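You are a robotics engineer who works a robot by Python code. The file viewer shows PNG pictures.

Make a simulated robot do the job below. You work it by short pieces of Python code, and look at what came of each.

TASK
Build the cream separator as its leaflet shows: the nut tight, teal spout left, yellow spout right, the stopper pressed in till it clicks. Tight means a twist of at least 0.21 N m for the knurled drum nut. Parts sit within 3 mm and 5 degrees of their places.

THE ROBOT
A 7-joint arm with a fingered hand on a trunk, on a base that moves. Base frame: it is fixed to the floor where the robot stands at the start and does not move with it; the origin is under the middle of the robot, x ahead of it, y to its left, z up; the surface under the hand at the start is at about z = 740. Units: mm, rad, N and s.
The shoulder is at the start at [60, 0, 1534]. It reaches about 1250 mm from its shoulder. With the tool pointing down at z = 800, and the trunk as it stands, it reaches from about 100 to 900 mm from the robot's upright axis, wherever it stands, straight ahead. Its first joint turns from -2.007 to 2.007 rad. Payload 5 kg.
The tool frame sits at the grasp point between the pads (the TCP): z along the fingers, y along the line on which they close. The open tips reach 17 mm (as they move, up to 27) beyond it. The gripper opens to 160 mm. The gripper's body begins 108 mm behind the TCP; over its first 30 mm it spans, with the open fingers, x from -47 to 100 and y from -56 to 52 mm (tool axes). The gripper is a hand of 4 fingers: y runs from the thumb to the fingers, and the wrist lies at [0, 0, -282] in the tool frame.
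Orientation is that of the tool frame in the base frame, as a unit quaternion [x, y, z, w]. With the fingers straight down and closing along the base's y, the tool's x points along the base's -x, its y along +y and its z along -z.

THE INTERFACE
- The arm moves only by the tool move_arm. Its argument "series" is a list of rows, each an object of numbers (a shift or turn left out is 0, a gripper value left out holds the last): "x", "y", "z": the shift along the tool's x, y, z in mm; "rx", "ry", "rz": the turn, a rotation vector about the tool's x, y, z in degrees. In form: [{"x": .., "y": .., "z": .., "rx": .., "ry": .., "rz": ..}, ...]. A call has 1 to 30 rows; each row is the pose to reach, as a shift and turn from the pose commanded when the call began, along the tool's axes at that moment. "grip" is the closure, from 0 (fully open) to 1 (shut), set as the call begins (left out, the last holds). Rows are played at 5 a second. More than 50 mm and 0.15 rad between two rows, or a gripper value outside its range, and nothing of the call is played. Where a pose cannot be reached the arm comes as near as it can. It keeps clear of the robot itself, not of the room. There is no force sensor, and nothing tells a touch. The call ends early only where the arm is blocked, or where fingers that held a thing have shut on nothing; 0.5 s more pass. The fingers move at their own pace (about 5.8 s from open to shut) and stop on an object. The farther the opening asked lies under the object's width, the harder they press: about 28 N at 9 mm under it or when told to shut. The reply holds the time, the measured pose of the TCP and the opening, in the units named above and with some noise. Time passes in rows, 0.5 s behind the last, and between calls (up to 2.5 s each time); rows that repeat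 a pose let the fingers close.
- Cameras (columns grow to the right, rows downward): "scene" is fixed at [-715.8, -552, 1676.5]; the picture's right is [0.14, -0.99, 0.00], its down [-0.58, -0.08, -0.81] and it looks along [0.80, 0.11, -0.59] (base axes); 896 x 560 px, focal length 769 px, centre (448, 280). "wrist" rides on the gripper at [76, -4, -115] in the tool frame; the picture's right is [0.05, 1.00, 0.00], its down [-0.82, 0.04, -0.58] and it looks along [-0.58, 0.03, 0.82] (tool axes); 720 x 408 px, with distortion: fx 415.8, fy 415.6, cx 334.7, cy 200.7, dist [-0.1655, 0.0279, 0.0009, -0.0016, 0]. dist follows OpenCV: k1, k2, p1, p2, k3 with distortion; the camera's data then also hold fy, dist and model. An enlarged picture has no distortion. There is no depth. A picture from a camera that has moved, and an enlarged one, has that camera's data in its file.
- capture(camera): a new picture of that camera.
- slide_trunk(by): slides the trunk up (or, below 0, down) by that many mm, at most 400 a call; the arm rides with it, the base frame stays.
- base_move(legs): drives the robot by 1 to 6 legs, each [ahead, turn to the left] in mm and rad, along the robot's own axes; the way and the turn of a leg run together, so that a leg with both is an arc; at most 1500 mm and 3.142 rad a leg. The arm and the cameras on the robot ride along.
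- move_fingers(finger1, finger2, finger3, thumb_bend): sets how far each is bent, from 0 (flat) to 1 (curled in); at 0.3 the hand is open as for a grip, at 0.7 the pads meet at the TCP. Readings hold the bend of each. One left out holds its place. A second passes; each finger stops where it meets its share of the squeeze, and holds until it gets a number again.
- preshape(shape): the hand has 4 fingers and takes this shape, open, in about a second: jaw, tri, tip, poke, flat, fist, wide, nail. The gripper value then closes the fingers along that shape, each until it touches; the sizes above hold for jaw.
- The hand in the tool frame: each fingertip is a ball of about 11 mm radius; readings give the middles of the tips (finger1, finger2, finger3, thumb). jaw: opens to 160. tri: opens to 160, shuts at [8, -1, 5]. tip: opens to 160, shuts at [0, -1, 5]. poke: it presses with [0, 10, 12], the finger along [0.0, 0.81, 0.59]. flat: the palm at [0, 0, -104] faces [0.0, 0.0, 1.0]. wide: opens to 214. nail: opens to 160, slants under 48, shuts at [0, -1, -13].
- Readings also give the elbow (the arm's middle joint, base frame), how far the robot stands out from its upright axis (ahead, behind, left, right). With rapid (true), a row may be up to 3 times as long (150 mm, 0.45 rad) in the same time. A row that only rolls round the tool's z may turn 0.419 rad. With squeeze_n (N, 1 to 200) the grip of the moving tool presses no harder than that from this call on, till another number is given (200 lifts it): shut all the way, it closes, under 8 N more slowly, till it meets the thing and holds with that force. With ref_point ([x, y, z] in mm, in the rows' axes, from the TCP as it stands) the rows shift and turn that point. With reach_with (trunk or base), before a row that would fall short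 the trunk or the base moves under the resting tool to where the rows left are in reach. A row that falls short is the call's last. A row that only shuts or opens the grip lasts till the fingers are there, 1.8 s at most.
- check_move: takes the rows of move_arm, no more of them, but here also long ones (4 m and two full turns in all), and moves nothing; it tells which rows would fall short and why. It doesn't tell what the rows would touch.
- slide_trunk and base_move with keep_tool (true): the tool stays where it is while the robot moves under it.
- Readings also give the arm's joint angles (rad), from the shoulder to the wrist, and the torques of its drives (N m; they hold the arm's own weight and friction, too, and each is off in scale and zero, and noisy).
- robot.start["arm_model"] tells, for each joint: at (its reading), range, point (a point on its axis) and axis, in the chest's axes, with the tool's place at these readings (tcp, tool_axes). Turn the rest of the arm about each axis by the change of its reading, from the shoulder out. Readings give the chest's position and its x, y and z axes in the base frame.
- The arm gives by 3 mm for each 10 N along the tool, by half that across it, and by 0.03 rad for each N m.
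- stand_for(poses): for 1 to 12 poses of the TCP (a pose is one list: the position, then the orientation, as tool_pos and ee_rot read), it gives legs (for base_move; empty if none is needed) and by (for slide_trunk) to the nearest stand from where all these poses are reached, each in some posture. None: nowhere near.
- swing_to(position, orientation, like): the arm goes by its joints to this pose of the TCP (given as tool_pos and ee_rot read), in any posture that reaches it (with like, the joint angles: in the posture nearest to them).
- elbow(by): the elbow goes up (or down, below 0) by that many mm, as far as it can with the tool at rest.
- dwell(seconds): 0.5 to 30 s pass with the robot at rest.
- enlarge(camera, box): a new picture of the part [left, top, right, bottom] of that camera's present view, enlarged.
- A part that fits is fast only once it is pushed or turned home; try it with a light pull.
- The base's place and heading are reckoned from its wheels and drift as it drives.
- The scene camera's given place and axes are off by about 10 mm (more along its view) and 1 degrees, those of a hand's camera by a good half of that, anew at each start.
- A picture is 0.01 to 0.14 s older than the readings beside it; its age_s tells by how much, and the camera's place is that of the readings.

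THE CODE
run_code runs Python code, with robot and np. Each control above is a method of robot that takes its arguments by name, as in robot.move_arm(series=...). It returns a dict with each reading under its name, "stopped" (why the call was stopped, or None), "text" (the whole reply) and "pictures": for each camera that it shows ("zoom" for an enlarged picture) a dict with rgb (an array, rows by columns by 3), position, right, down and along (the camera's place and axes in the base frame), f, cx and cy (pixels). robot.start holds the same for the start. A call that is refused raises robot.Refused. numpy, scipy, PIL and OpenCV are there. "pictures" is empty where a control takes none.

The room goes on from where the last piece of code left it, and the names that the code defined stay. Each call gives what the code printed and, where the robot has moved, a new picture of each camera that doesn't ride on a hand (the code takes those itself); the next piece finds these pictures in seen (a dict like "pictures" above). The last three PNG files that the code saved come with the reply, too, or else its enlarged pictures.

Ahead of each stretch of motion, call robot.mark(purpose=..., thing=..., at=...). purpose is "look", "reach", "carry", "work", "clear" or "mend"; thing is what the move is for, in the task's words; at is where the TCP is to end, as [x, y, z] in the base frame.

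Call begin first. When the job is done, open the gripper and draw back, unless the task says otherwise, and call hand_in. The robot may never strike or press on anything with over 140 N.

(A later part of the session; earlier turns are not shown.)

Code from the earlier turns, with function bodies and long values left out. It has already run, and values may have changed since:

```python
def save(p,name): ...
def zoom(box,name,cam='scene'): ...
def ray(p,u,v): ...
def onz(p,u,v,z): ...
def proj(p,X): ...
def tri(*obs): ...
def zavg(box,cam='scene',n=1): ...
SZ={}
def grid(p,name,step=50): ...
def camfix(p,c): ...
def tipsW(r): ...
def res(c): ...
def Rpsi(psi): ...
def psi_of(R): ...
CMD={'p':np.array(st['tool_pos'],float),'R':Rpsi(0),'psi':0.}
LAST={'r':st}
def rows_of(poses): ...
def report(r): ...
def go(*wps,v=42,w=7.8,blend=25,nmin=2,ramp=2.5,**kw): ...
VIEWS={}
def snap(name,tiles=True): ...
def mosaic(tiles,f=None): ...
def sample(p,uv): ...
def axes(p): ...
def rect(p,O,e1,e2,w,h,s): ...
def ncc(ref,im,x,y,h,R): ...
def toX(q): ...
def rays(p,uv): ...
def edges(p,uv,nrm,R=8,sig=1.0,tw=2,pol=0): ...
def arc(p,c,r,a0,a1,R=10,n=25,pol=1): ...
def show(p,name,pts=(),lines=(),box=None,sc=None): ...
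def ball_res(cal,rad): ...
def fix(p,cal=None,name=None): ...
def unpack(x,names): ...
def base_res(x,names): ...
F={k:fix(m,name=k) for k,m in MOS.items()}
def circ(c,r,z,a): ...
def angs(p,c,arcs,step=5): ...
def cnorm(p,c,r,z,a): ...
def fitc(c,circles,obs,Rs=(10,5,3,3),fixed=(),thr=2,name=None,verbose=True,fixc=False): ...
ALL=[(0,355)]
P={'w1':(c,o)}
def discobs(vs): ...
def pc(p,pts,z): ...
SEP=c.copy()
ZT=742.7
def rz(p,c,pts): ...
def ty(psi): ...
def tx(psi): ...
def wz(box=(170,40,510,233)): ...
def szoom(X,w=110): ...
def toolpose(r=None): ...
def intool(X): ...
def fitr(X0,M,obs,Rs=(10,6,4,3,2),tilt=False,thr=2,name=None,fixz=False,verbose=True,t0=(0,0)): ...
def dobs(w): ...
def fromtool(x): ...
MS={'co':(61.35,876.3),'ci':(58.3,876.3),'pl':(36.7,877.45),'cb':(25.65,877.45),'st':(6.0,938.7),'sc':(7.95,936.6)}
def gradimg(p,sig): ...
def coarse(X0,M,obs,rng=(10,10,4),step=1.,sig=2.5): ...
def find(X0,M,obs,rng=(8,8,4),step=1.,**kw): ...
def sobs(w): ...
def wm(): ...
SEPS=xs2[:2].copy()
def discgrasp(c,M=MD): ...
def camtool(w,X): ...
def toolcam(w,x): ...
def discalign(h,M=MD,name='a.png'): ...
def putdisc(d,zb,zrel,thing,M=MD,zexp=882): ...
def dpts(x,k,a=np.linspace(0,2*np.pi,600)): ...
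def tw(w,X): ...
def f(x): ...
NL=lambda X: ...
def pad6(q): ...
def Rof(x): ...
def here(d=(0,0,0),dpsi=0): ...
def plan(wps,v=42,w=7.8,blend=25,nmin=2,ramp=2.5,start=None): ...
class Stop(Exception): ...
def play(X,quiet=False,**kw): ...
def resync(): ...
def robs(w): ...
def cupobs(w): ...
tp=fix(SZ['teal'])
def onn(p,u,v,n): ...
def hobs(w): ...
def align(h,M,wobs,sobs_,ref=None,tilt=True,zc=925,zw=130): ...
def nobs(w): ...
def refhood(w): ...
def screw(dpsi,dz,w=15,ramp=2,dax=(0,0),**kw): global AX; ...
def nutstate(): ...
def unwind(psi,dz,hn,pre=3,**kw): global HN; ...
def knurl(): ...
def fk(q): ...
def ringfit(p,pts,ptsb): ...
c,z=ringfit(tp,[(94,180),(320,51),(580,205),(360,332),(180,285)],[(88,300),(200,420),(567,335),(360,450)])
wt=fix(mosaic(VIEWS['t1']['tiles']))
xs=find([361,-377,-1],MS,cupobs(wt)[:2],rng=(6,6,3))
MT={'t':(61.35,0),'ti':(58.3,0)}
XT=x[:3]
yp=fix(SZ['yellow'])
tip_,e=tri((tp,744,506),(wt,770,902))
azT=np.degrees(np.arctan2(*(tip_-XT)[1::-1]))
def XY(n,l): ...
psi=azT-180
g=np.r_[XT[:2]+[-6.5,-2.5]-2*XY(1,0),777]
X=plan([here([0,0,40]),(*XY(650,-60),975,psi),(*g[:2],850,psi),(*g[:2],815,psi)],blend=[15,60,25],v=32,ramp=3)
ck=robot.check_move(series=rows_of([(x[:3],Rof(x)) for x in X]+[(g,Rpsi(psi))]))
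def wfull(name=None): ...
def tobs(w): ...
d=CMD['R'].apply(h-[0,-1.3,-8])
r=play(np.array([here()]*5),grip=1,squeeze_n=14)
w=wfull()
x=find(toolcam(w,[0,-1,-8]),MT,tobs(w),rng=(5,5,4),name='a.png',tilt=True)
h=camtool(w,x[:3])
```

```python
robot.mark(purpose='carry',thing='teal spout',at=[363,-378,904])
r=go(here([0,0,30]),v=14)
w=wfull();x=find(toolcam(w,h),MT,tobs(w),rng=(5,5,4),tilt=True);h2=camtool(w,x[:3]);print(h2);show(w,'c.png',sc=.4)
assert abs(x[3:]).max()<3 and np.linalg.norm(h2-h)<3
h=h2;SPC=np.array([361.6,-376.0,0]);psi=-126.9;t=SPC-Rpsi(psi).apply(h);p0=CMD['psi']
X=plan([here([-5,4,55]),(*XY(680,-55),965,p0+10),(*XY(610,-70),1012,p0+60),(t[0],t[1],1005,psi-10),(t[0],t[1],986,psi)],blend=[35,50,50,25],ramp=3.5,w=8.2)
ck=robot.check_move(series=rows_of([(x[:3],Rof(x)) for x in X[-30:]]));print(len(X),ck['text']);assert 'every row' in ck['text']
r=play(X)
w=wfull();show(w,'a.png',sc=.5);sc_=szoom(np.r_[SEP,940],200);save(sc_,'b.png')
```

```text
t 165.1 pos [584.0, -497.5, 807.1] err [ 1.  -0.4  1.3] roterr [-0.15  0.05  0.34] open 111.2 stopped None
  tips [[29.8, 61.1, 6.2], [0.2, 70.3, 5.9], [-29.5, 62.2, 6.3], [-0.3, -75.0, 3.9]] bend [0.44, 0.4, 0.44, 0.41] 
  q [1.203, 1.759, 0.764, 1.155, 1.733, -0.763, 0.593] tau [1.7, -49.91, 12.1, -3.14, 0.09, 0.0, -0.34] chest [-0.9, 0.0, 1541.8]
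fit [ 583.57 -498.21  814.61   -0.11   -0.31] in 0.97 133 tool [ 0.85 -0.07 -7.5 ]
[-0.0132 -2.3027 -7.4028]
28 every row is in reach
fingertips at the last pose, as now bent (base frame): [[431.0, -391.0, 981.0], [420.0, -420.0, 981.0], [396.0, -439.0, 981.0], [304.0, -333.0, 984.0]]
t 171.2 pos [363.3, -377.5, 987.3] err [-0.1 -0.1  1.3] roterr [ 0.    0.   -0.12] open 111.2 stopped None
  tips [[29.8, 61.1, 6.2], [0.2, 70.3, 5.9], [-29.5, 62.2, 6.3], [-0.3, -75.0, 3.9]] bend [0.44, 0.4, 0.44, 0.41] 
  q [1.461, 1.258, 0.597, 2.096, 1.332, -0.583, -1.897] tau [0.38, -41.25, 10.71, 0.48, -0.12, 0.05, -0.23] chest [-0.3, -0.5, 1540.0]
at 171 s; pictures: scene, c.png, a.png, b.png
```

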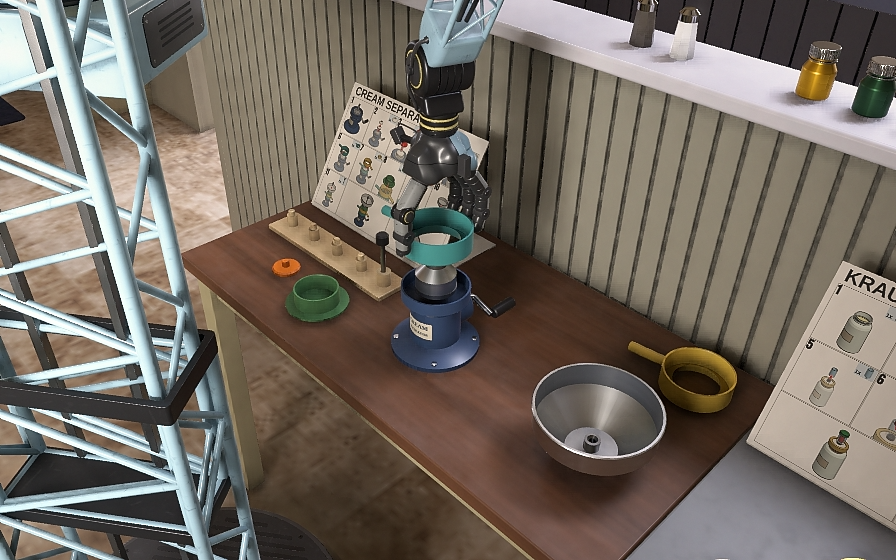

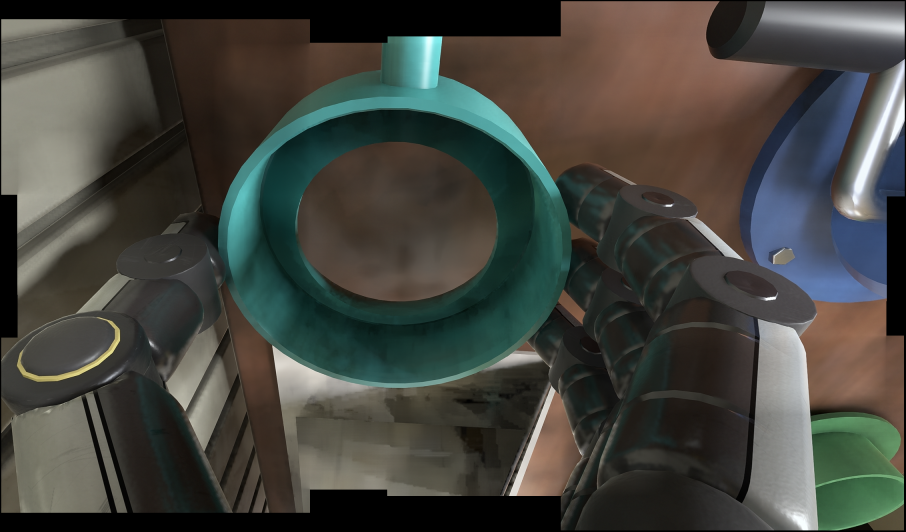

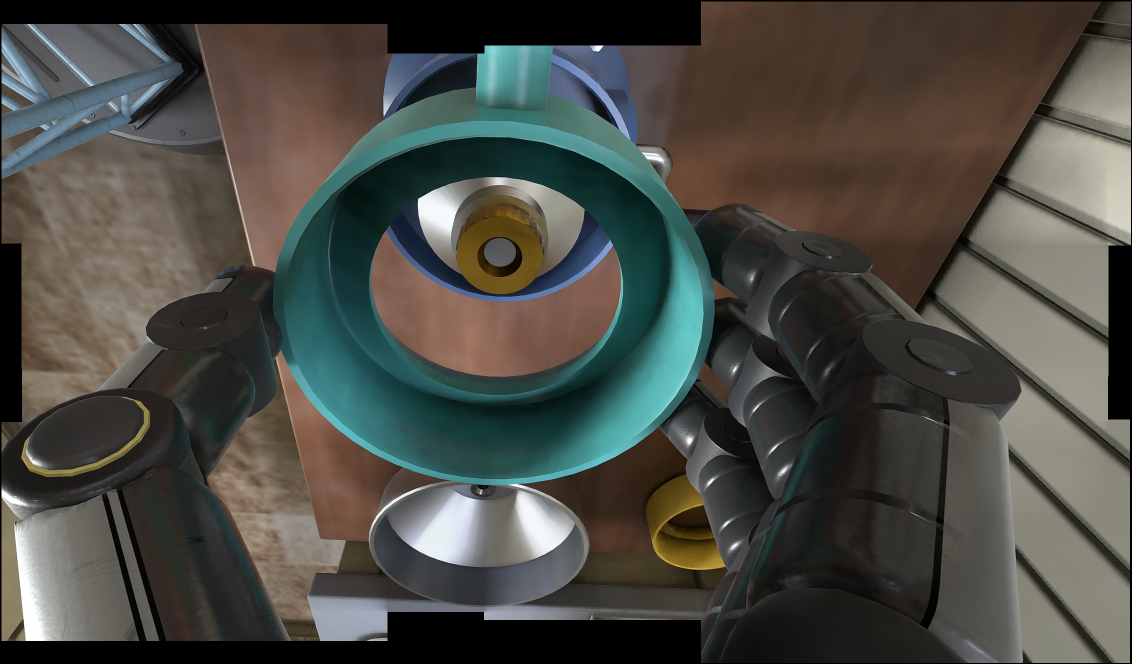

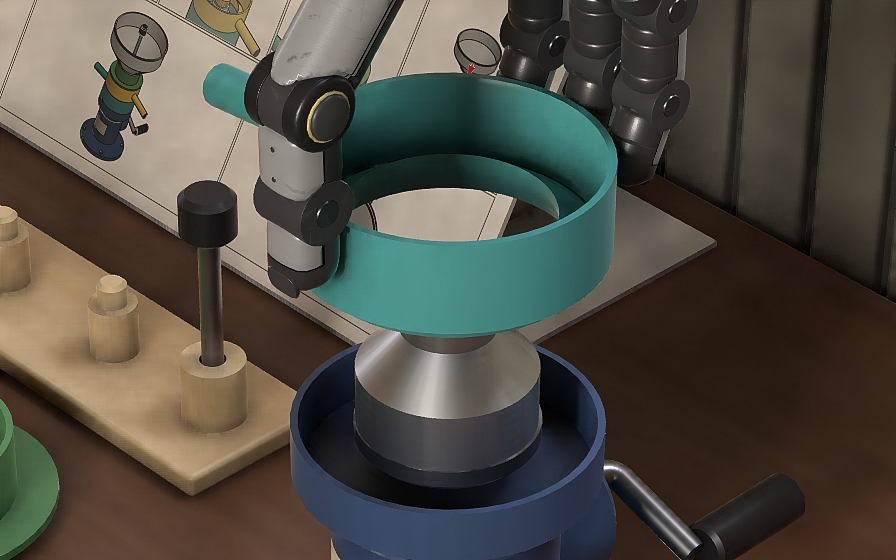

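```python
MS.update(nt=(15.9,929.8+12.85),nh=(8.2,929.8+12.85))
def ringalign(h,ref,sob,zc=930,M=MT,wob=None,zw=200):
    w=wfull();show(w,'a.png',sc=.45);sc_=szoom(np.r_[SEP,zc],zw);save(sc_,'b.png')
    xs=find([361,-377,-1],MS,ref(w),rng=(6,6,3))
    x=find(toolcam(w,h),M,(wob or tobs)(w),rng=(4,4,3),tilt=True);h=camtool(w,x[:3])
    x2=find(x[:3]-xs[:3]+np.r_[SEPS,0],M,sob(sc_),rng=(4,4,0),fixz=True,t0=x[3:])
    print('in hand',h,'wrist',xs[:2]-x[:2],'scene',SEPS-x2[:2],'z',x[2]-xs[2]);return h,xs[:2]-x[:2],SEPS-x2[:2],x[2]-xs[2],sc_,x2
tsob=lambda s:[(s,'t',[(-30,110)]),(s,'ti',[(-30,110)]),(s,'b',[(-30,70)])]
h,d1,d2,zt_,sc_,x2=ringalign(h,lambda w:[(w,'nt',ALL),(w,'nh',ALL),(w,'co',[(-60,-15),(25,60),(130,230)]),(w,'ci',[(-60,-15),(25,60),(130,230)])],tsob,940)
q=onz(sc_,217,84,zt_-27.5)-x2[:3];print(q,np.degrees(np.arctan2(q[1],q[0])),np.linalg.norm(q[:2]))
```

```text
fit [ 362.61 -377.36   -0.54    0.      0.  ] in 0.99 271 tool [ -0.3   -0.64 987.84]
fit [ 362.41 -377.13  995.59   -0.08    0.43] in 0.95 131 tool [-0.24 -0.94 -8.29]
fit [ 366.65 -374.71  996.12   -0.08    0.43] in 0.98 93 tool [ 4.25  0.99 -8.82]
in hand [-0.0291 -2.2497 -7.3852] wrist [ 0.196  -0.2323] scene [ 0.477  -0.3031] z 996.1200903558821
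[ 79.5036 106.8899 -27.5   ] 53.35849851286061 133.21513434771475
at 171 s; pictures: a.png, b.png
```

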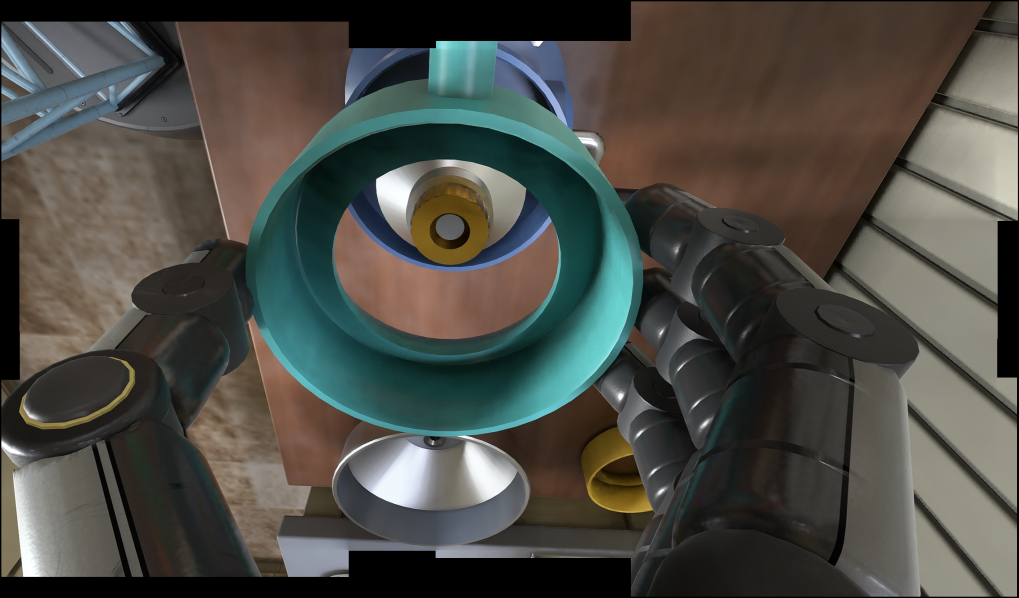

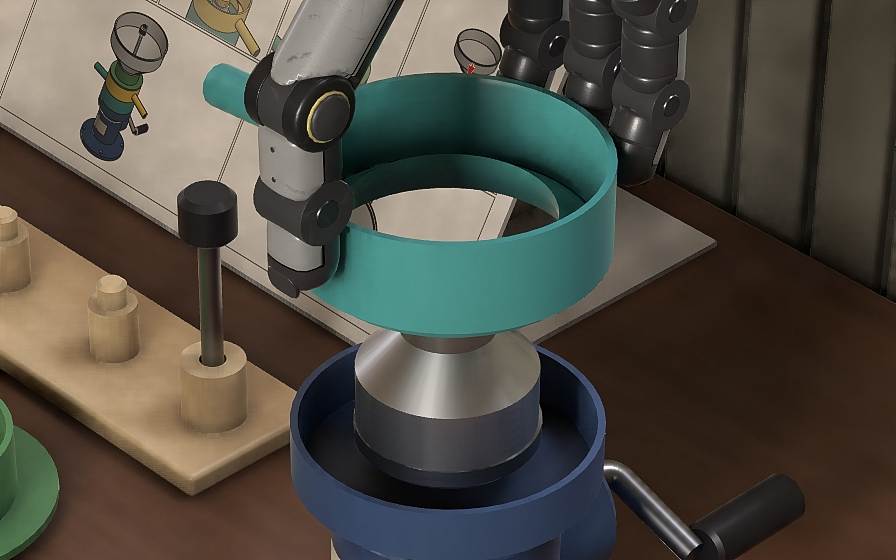

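```python
r=go(here([.5,-.3,-20]),here([.5,-.3,-82.4]),v=16,blend=8,ramp=4)
h,d1,d2,zt_,sc_,x2=ringalign(h,lambda w:[(w,'nt',ALL),(w,'nh',ALL)],tsob,895)
```

```text
t 173.2 pos [364.5, -378.1, 906.0] err [ 0.6 -0.4  2.4] roterr [-0.1  -0.05 -0.23] open 111.1 stopped None
  tips [[29.8, 61.1, 6.2], [0.2, 70.3, 5.9], [-29.5, 62.2, 6.3], [-0.3, -75.0, 3.9]] bend [0.44, 0.4, 0.44, 0.41] 
  q [1.436, 1.412, 0.546, 1.983, 1.208, -0.579, -1.84] tau [-0.11, -41.96, 10.57, 1.79, 0.04, 0.2, -0.31] chest [-1.0, 0.4, 1538.3]
fit [ 361.37 -376.2    -2.15    0.      0.  ] in 0.96 180 tool [  0.43  -5.27 908.14]
fit [ 361.62 -376.8   912.59   -0.18    0.3 ] in 0.98 136 tool [-0.71 -3.06 -6.59]
fit [ 367.28 -375.61  914.73   -0.18    0.3 ] in 0.99 98 tool [ 3.66  0.73 -8.74]
in hand [-0.0364 -2.2479 -7.3907] wrist [-0.2551  0.6068] scene [-0.1558  0.6004] z 914.7339310219592
at 173 s; pictures: scene, a.png, b.png
```

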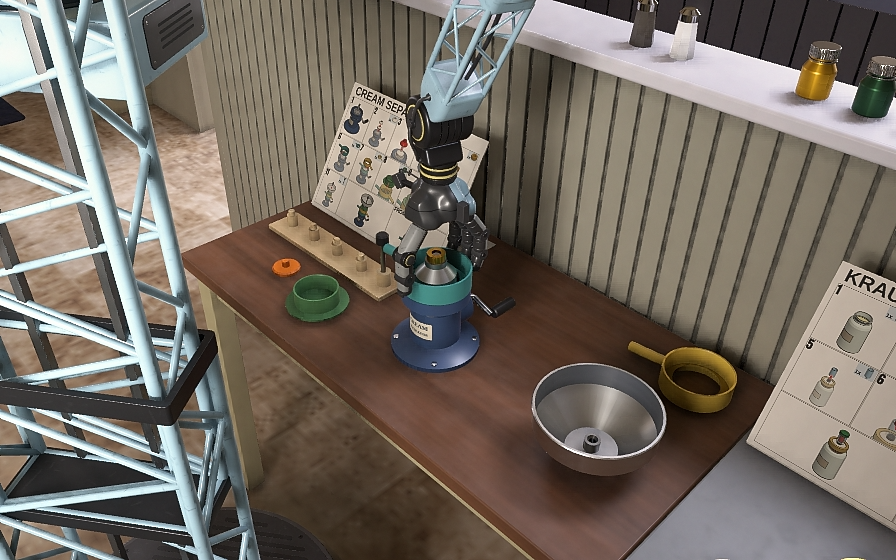

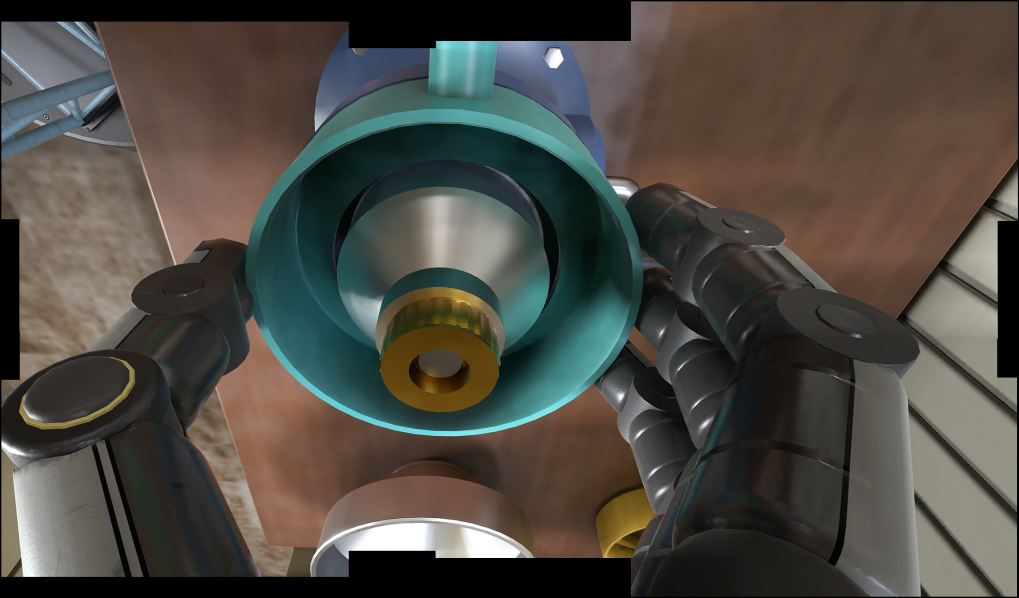

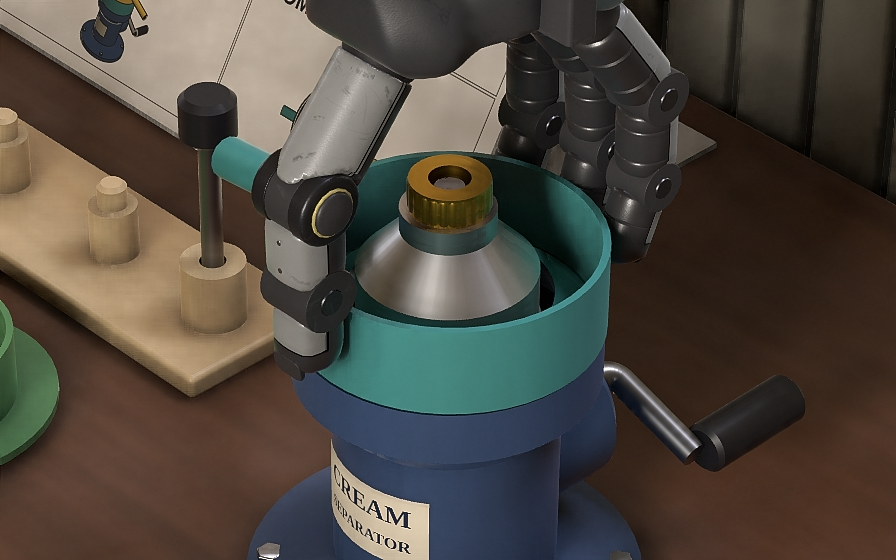

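```python
robot.mark(purpose='clear',thing='teal spout',at=[364,-378,975])
r=play(np.array([here([0,.3,-1.0])]*3),grip=.13)
sc_=szoom(np.r_[SEP,895],200)
print('teal top',coarse(np.r_[SEPS,914],MT,tsob(sc_)[:2],rng=(0,0,3),step=.1,sig=1.))
c,z=ringfit(yp,[(296,215),(480,78),(820,295),(620,425),(380,345)],[(270,320),(380,465),(620,538),(770,460)])
x=find(np.r_[pc(yp,[(296,215),(480,78),(820,295),(620,425),(380,345)],787.9)[0],787.9],MT,[(yp,'t',ALL),(yp,'ti',ALL)],rng=(4,4,0),fixz=True);XY_=x[:3]
print(NL(XY_),'bottom',rz(yp,XY_,[(270,320),(380,465),(620,538),(770,460)]))
q=onz(yp,74,67,760.4)-XY_;azY=np.degrees(np.arctan2(q[1],q[0]));print(q,azY,np.linalg.norm(q[:2]))
print('table edge',NL(onz(yp,520,55,ZT)),NL(onz(yp,860,243,ZT)))
psi=azY-180;g=np.r_[XY_[:2]+[-7,-5],776]
print(robot.check_move(series=rows_of([(np.r_[XY(710,-420),975],Rpsi(psi)),(g+[0,0,130],Rpsi(psi)),(g+[0,0,100],Rpsi(psi)),(g+[0,0,70],Rpsi(psi))]))['text'])
save(sc_,'a.png')
```

```text
t 174.3 pos [363.1, -378.5, 905.0] err [-0.8 -1.1  2.4] roterr [ 0.    0.   -0.23] open 124.8 stopped None
  tips [[29.8, 71.6, 7.2], [-0.4, 77.8, 6.3], [-29.9, 72.4, 6.9], [-0.5, -82.0, 2.5]] bend [0.39, 0.37, 0.39, 0.39] 
  q [1.435, 1.414, 0.545, 1.979, 1.208, -0.579, -1.841] tau [0.29, -42.87, 10.11, 1.26, 0.02, 0.19, -0.31] chest [-0.9, 0.4, 1538.4]
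teal top [ 367.1275 -375.0085  914.    ]
by radius [ 317.2178 -834.0651] 793.4811394758199 [ 61.11 758.17]
fit [ 324.33 -836.26  787.9     0.      0.  ] in 0.99 178 tool [-388.38  245.38  117.1 ]
(762, -473, 788) bottom [ 61.43 751.61]
[ 79.4206 107.9015 -27.5   ] 53.64516060952338 133.9789507117737
table edge (872, -406, 743) (871, -506, 743)
would fall short: row 4 (row 4: the arm is stretched; short by 19.0 mm and 0.0 rad; the last pose is in reach with the trunk moved by -50.0 mm; with reach_with the robot looks for a place from which the rows are in reach)
fingertips at the last pose, as now bent (base frame): [[400.0, -865.0, 841.0], [384.0, -891.0, 841.0], [364.0, -913.0, 840.0], [250.0, -792.0, 843.0]]
at 174 s; pictures: scene, a.png
```

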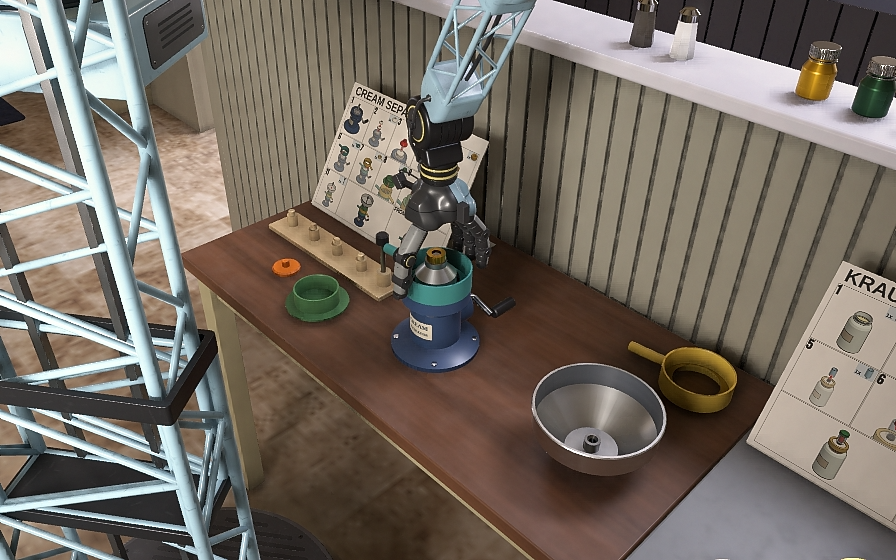

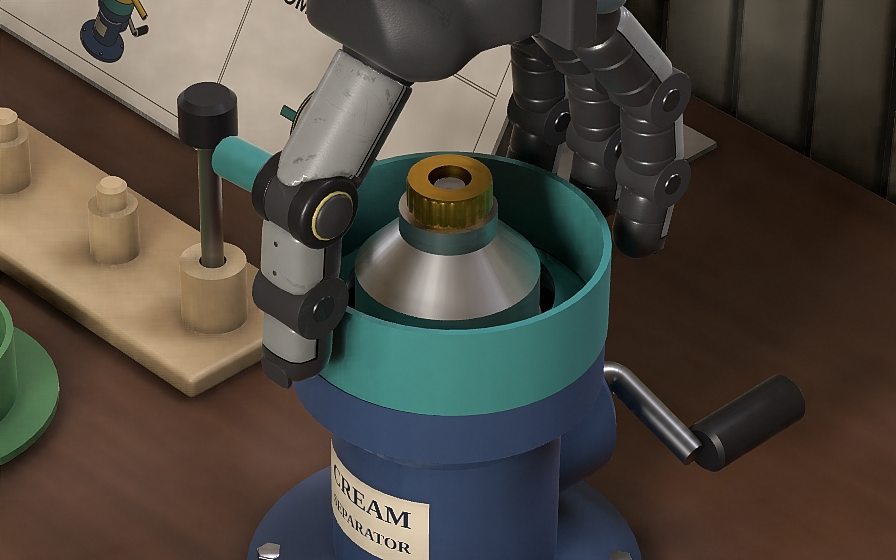

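```python
robot.mark(purpose='reach',thing='yellow spout',at=g.tolist())
r=go(here([0,0,85]),(*XY(715,-410),1030,psi),blend=20,ramp=3)
p1=np.array(r['tool_pos']);c1=r['chest position'][2]
r=robot.slide_trunk(by=-170);LAST['r']=r;CMD['p']=CMD['p']+[0,0,-170];report(r)
assert not r['stopped'] and np.linalg.norm(np.array(r['tool_pos'])-CMD['p'])<6
r=go((*g[:2],845,psi),(*g[:2],815,psi),v=25,blend=20)
w=wfull('yl');show(w,'b.png',sc=.5)
x=find(toolcam(w,[0,-2,31]),MT,tobs(w),rng=(8,8,5),name='a.png');h=camtool(w,x[:3]);print(h)
```

```text
t 180.3 pos [324.5, -758.4, 1033.0] err [ 0.2 -0.7  3. ] roterr [ 0.15 -0.05  0.25] open 140.5 stopped None
  tips [[30.5, 80.1, 6.4], [0.3, 79.9, 5.4], [-29.7, 79.7, 7.0], [0.0, -83.5, 4.0]] bend [0.35, 0.35, 0.35, 0.35] 
  q [1.059, 1.285, -0.311, 1.227, 0.475, 0.702, -0.894] tau [1.51, -55.55, -4.69, -10.86, -0.13, 0.06, -0.24] chest [-0.2, -1.6, 1539.8]
t 183.2 pos [326.4, -758.8, 862.8] err [ 2.1 -1.1  2.8] roterr [ 0.15 -0.05  0.36] open 140.5 stopped None
  tips [[30.5, 80.1, 6.4], [0.3, 79.9, 5.4], [-29.7, 79.7, 7.0], [0.0, -83.5, 4.0]] bend [0.35, 0.35, 0.35, 0.35] 
  q [1.054, 1.285, -0.316, 1.229, 0.483, 0.702, -0.899] tau [1.9, -55.32, -4.16, -11.31, 0.11, 0.17, -0.41] chest [-0.6, -0.1, 1371.0]
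t 185.0 pos [318.0, -842.5, 816.9] err [ 0.7 -1.2  1.9] roterr [0.26 0.   0.36] open 140.5 stopped None
  tips [[30.5, 80.1, 6.4], [0.3, 79.9, 5.4], [-29.7, 79.7, 7.0], [0.0, -83.5, 4.0]] bend [0.35, 0.35, 0.35, 0.35] 
  q [1.147, 1.522, -0.342, 0.771, 0.442, 0.904, -0.82] tau [1.23, -59.09, -2.62, -13.2, 0.17, 0.14, -0.24] chest [-0.5, -0.2, 1371.0]
fit [ 315.51 -842.79  785.05    0.      0.  ] in 0.98 131 tool [-1.81 -1.76 31.85]
[-1.3502 -1.4403 32.1949]
at 185 s; pictures: scene, b.png, a.png
```

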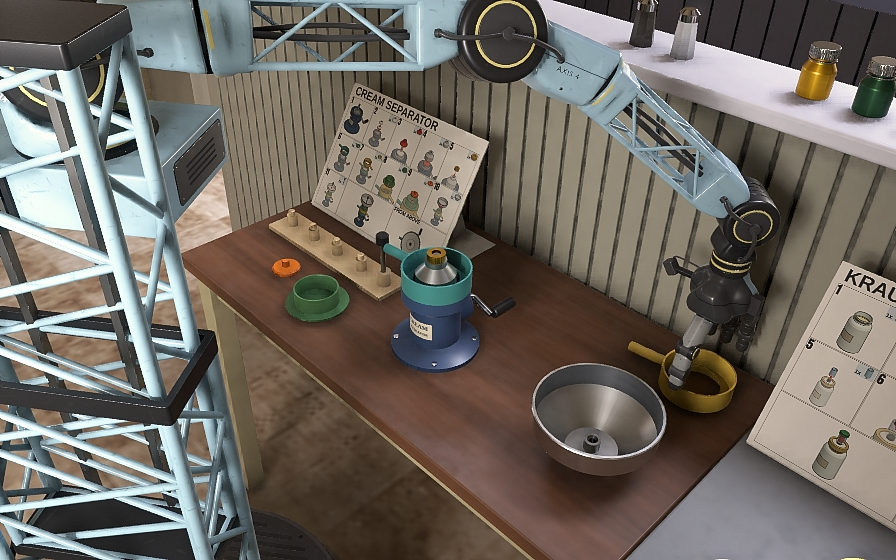

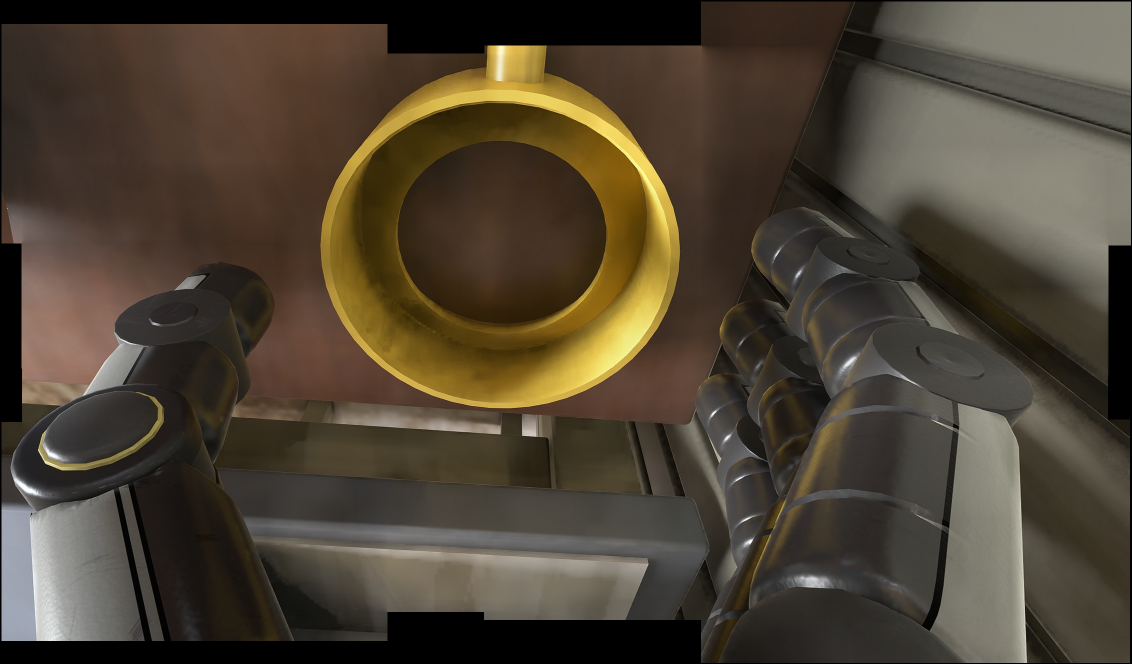

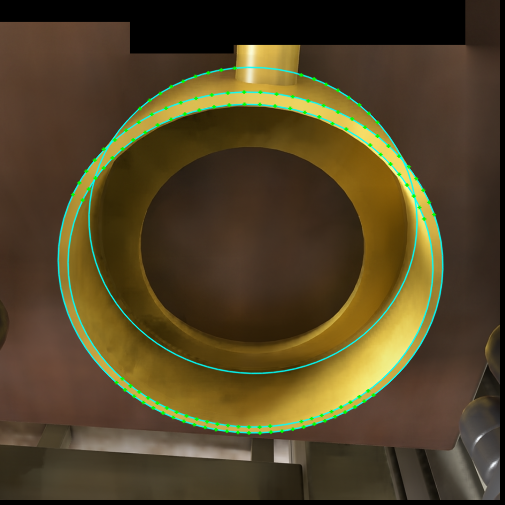

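```python
d=CMD['R'].apply(h-[0,-1.5,-8])
r=go(here([d[0],d[1],-10]),here(d),v=13,blend=6,quiet=True)
r=play(np.array([here()]*5),grip=1,squeeze_n=14)
w=wfull();x=find(toolcam(w,[0,-1,-8]),MT,tobs(w),rng=(5,5,4),tilt=True);h=camtool(w,x[:3]);print(h)
assert abs(x[3:]).max()<2 and np.linalg.norm(h-[0,-2,-8])<3 and 105<r['opening']<120
robot.mark(purpose='carry',thing='yellow spout',at=[360,-375,941])
r=go(here([0,0,30]),v=14,quiet=True)
w=wfull();x=find(toolcam(w,h),MT,tobs(w),rng=(5,5,4),tilt=True);h2=camtool(w,x[:3]);print(h2);show(w,'c.png',sc=.4)
assert abs(x[3:]).max()<3 and np.linalg.norm(h2-h)<3
h=h2;SPC=np.array([362,-376.0,0]);psi=53.2;t=SPC-Rpsi(psi).apply(h);p0=CMD['psi']
X=plan([here([-4,6,55]),(*XY(690,-380),975,p0+30),(*XY(590,-210),1012,p0+110),(t[0],t[1],1005,psi-10),(t[0],t[1],986,psi)],blend=[35,50,50,25],ramp=3.5,w=8.2)
ck=robot.check_move(series=rows_of([(x[:3],Rof(x)) for x in X[-30:]]));print(len(X),ck['text']);assert 'every row' in ck['text']
r=play(X)
ysob=lambda s:[(s,'t',[(0,100)]),(s,'ti',[(0,100)]),(s,'b',[(-10,70)])]
h,d1,d2,zt_,sc_,x2=ringalign(h,lambda w:[(w,'nt',ALL),(w,'nh',ALL)],ysob,950,zw=220)
```

```text
t 189.3 pos [316.3, -843.0, 776.6] err [-0.3 -0.6  1.8] roterr [ 0.05 -0.1   0.36] open 111.8 stopped None
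  tips [[29.9, 62.3, 6.7], [0.2, 70.0, 6.5], [-30.3, 63.1, 5.6], [0.1, -74.6, 3.1]] bend [0.44, 0.4, 0.44, 0.41] 
  q [1.164, 1.609, -0.339, 0.668, 0.436, 0.909, -0.801] tau [1.41, -58.54, -3.43, -12.83, -0.04, 0.16, -0.19] chest [-0.5, -0.1, 1370.9]
fit [ 315.87 -842.79  784.13    0.21    0.21] in 0.98 131 tool [-0.06 -0.46 -7.53]
[ 0.6875 -1.8147 -8.1901]
fit [ 317.44 -842.2   814.51    0.41    0.23] in 0.98 133 tool [ 0.39 -0.35 -7.6 ]
[ 0.7176 -1.8667 -8.1999]
26 every row is in reach
fingertips at the last pose, as now bent (base frame): [[293.0, -362.0, 982.0], [305.0, -333.0, 981.0], [330.0, -314.0, 982.0], [421.0, -419.0, 984.0]]
t 196.3 pos [360.1, -374.3, 989.8] err [-0.8  0.   3.8] roterr [ 0.26  0.   -0.33] open 111.7 stopped None
  tips [[29.9, 62.3, 6.7], [0.2, 70.0, 6.5], [-30.3, 63.1, 5.6], [0.1, -74.6, 3.1]] bend [0.44, 0.4, 0.44, 0.41] 
  q [1.105, 0.737, 0.237, 2.253, -0.752, 0.232, -2.684] tau [0.1, -37.14, 3.41, -4.25, 0.07, 0.14, -0.28] chest [0.8, -1.3, 1368.9]
fit [ 362.14 -376.71   -1.05    0.      0.  ] in 0.99 181 tool [  4.23  -5.75 990.83]
fit [ 361.16 -377.16  996.29   -0.17   -0.05] in 0.97 132 tool [ 1.62 -2.56 -6.5 ]
fit [ 365.68 -375.19  997.33   -0.17   -0.05] in 0.96 68 tool [-2.68 -4.96 -7.54]
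in hand [ 0.7242 -1.854  -8.1986] wrist [0.9811 0.4489] scene [1.4492 0.1807] z 997.3342036700175
at 196 s; pictures: scene, c.png, a.png, b.png
```

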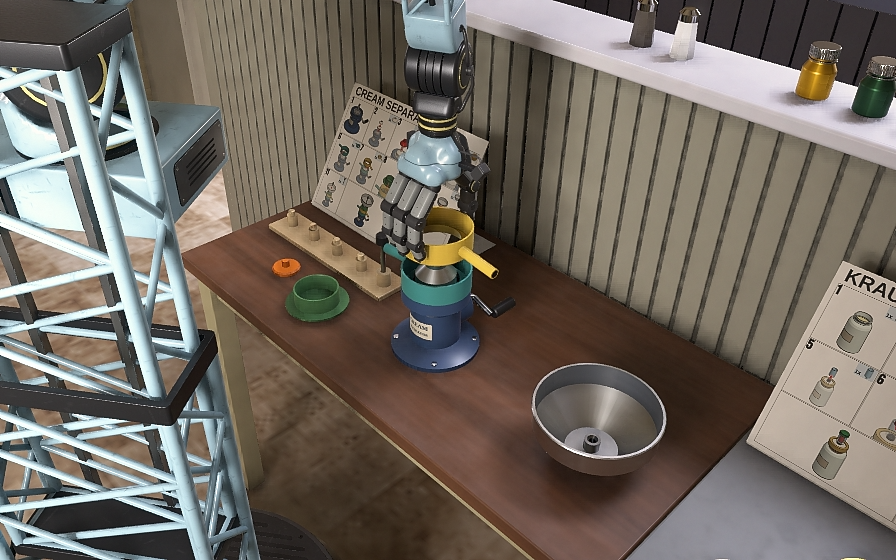

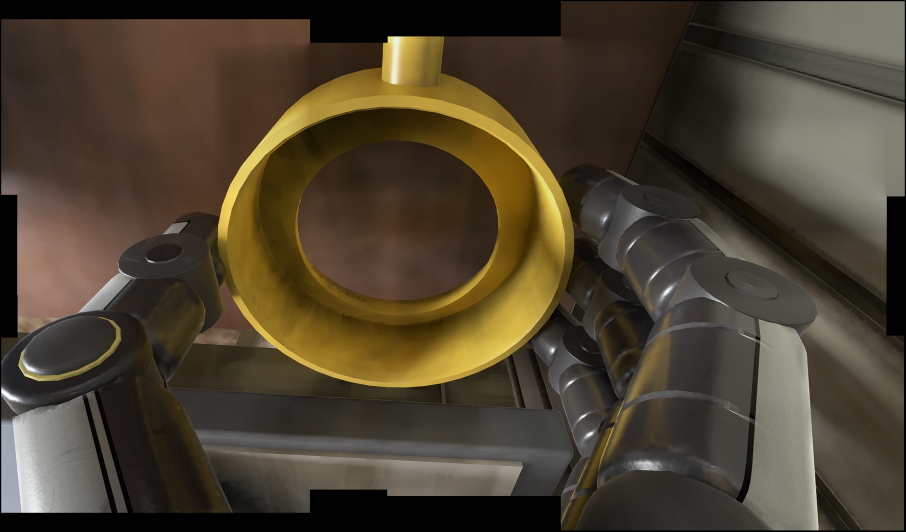

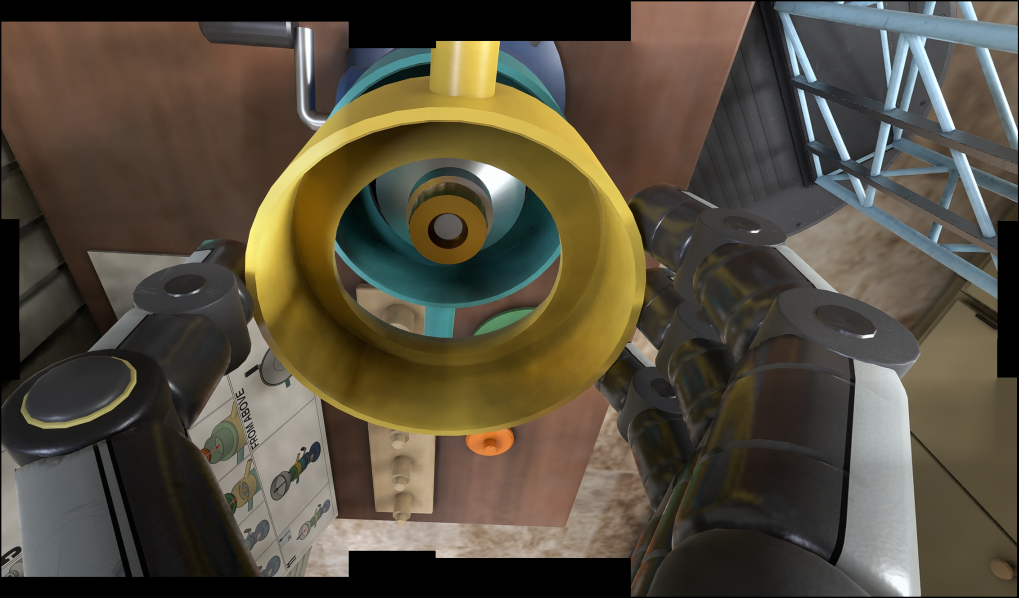

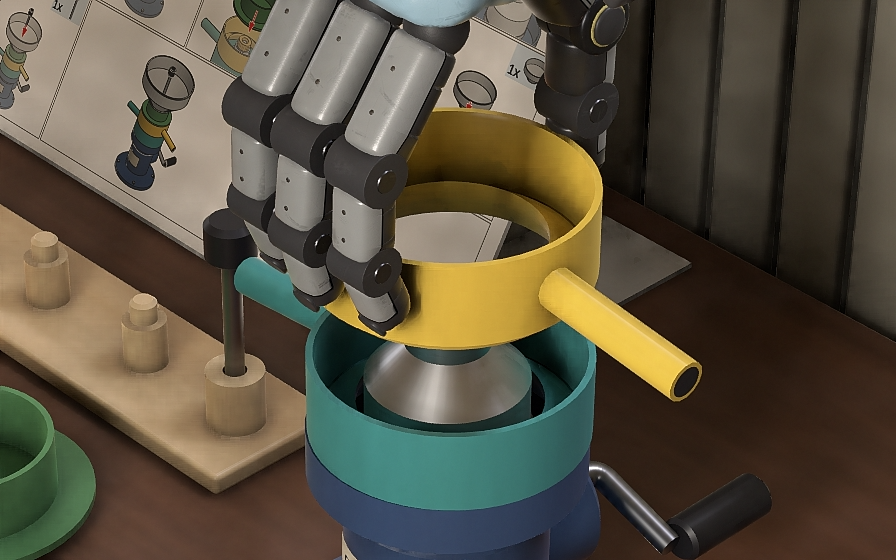

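```python
q=onz(sc_,686,381,zt_-27.5)-x2[:3];az=np.degrees(np.arctan2(q[1],q[0]));print(q,az,np.linalg.norm(q[:2]))
xt=fitr(np.r_[SEPS,914],MT,[(sc_,'t',[(-90,90)]),(sc_,'ti',[(-90,90)])],Rs=(3,2,2),fixz=True)
dp=np.clip(-126.8-az,-2,2);d=(d1+d2)/2+(xt[:2]-SEPS)*.7;print(d,dp)
r=go(here([*d,-15],dp),here([*d,-46.3],dp),v=11,blend=8,ramp=3.5)
h,d1,d2,zt_,sc_,x2=ringalign(h,lambda w:[(w,'nt',ALL),(w,'nh',ALL)],ysob,920,zw=220)
```

```text
[ -80.7443 -106.1733  -27.5   ] -127.25283290108307 133.3881679445964
fit [ 367.58 -375.7   914.      0.      0.  ] in 1.0 89 tool [-3.12 -7.01 75.79]
[ 1.5301 -0.1705] 0.4528329010830703
t 198.8 pos [363.2, -376.2, 942.8] err [ 0.7 -1.7  3.1] roterr [0.05 0.15 0.35] open 110.7 stopped None
  tips [[29.9, 62.3, 6.7], [-0.4, 69.8, 5.7], [-30.3, 63.1, 5.6], [0.1, -74.6, 3.1]] bend [0.44, 0.4, 0.44, 0.41] 
  q [1.038, 0.833, 0.162, 2.222, -0.918, 0.155, -2.529] tau [1.34, -37.61, 2.81, -3.02, 0.02, 0.03, -0.32] chest [0.8, -0.1, 1371.6]
fit [ 361.69 -376.48   -2.68    0.      0.  ] in 0.98 181 tool [  0.29  -1.48 945.48]
fit [ 362.78 -377.2   948.95    0.08    0.  ] in 0.98 135 tool [ 1.06 -0.23 -6.15]
fit [ 368.37 -375.58  951.62    0.08    0.  ] in 0.99 69 tool [-3.53 -3.8  -8.84]
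in hand [ 0.7899 -1.9007 -8.5476] wrist [-1.0929  0.7268] scene [-1.2446  0.574 ] z 951.6229748349574
at 199 s; pictures: scene, a.png, b.png
```

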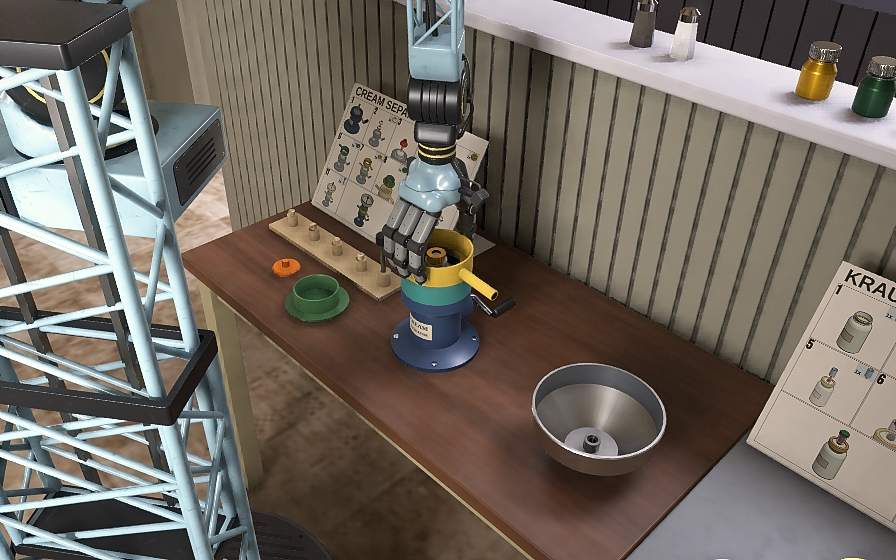

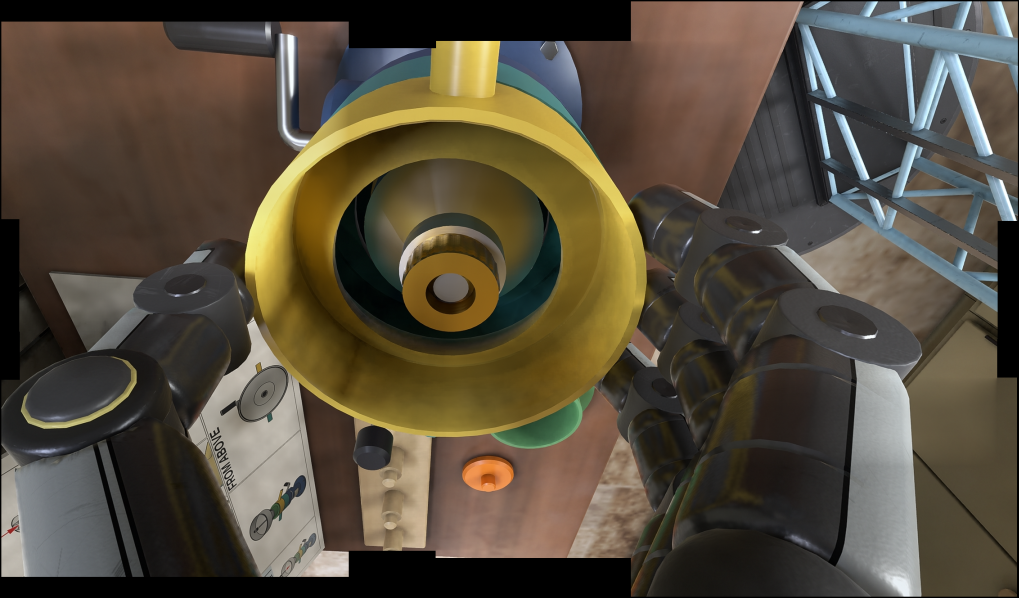

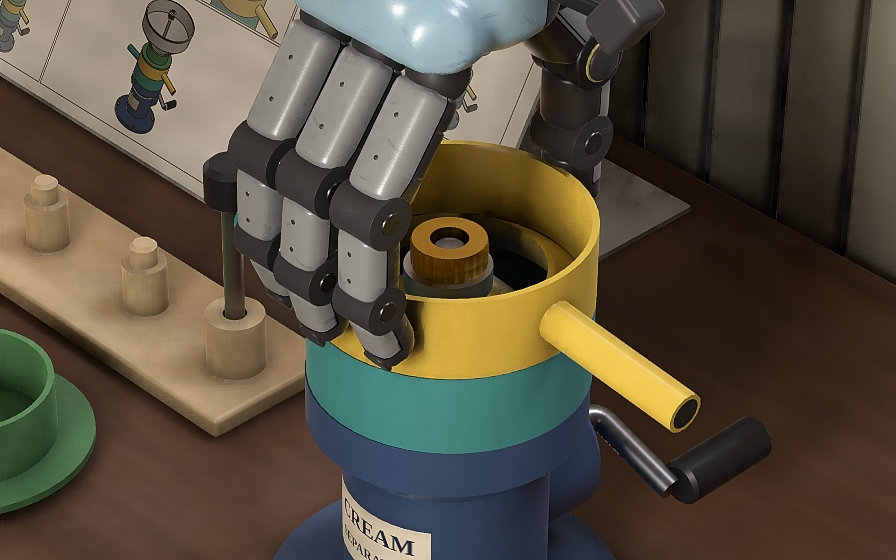

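```python
r=play(np.array([here([-1,.7,0])]),quiet=True)
robot.mark(purpose='clear',thing='yellow spout',at=[362,-374,990])
r=play(np.array([here()]*2),grip=.15,quiet=True)
r=go(here([0,0,45]),v=25,quiet=True)
c,o=P['green'];MG={k:(v[0],v[1]-784.13) for k,v in o.items()}
g=np.r_[c+[-3.5,1.5],775];psi=CMD['psi']
robot.mark(purpose='reach',thing='green float chamber',at=g.tolist())
r=go((g[0]-5,g[1]-20,980,psi),(*g[:2],880,psi),(*g,psi),blend=[70,40],ramp=3.5,v=38,grip=.32)
def gobs(w): return [(w,'t',[(-70,70),(120,240)]),(w,'ti',[(-70,70),(120,240)]),(w,'ft',[(-50,50)])]
w=wfull('gr');show(w,'b.png',sc=.5)
x=find(toolcam(w,[0,-1,-5]),MG,gobs(w),rng=(8,8,5),name='a.png');h=camtool(w,x[:3]);print(h)
sc_=szoom(np.r_[SEP,915],200);save(sc_,'c.png')
xy=fitr(np.r_[SEPS,951.6],MT,[(sc_,'t',ALL),(sc_,'ti',ALL)],Rs=(3,2,2),fixz=True)
```

```text
t 204.9 pos [436.4, -128.2, 777.2] err [0.3 0.  2.2] roterr [0.15 0.21 0.19] open 107.4 stopped None
  tips [[29.9, 64.1, 5.6], [-0.4, 65.1, 6.0], [-29.5, 65.5, 5.6], [-0.4, -67.0, 5.1]] bend [0.43, 0.43, 0.43, 0.43] 
  q [0.148, 1.206, -0.166, 2.218, -0.529, -0.318, -2.213] tau [0.92, -41.15, -3.48, 3.42, 0.03, 0.22, -0.28] chest [-0.9, 0.5, 1369.7]
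fit [ 436.31 -129.08  781.97    0.      0.  ] in 0.93 155 tool [ 0.77 -0.42 -4.78]
[ 0.4078 -1.1229 -4.5762]
fit [ 368.3  -375.59  951.6     0.      0.  ] in 0.99 176 tool [ 239.92  -90.18 -174.81]
at 205 s; pictures: scene, b.png, a.png, c.png
```

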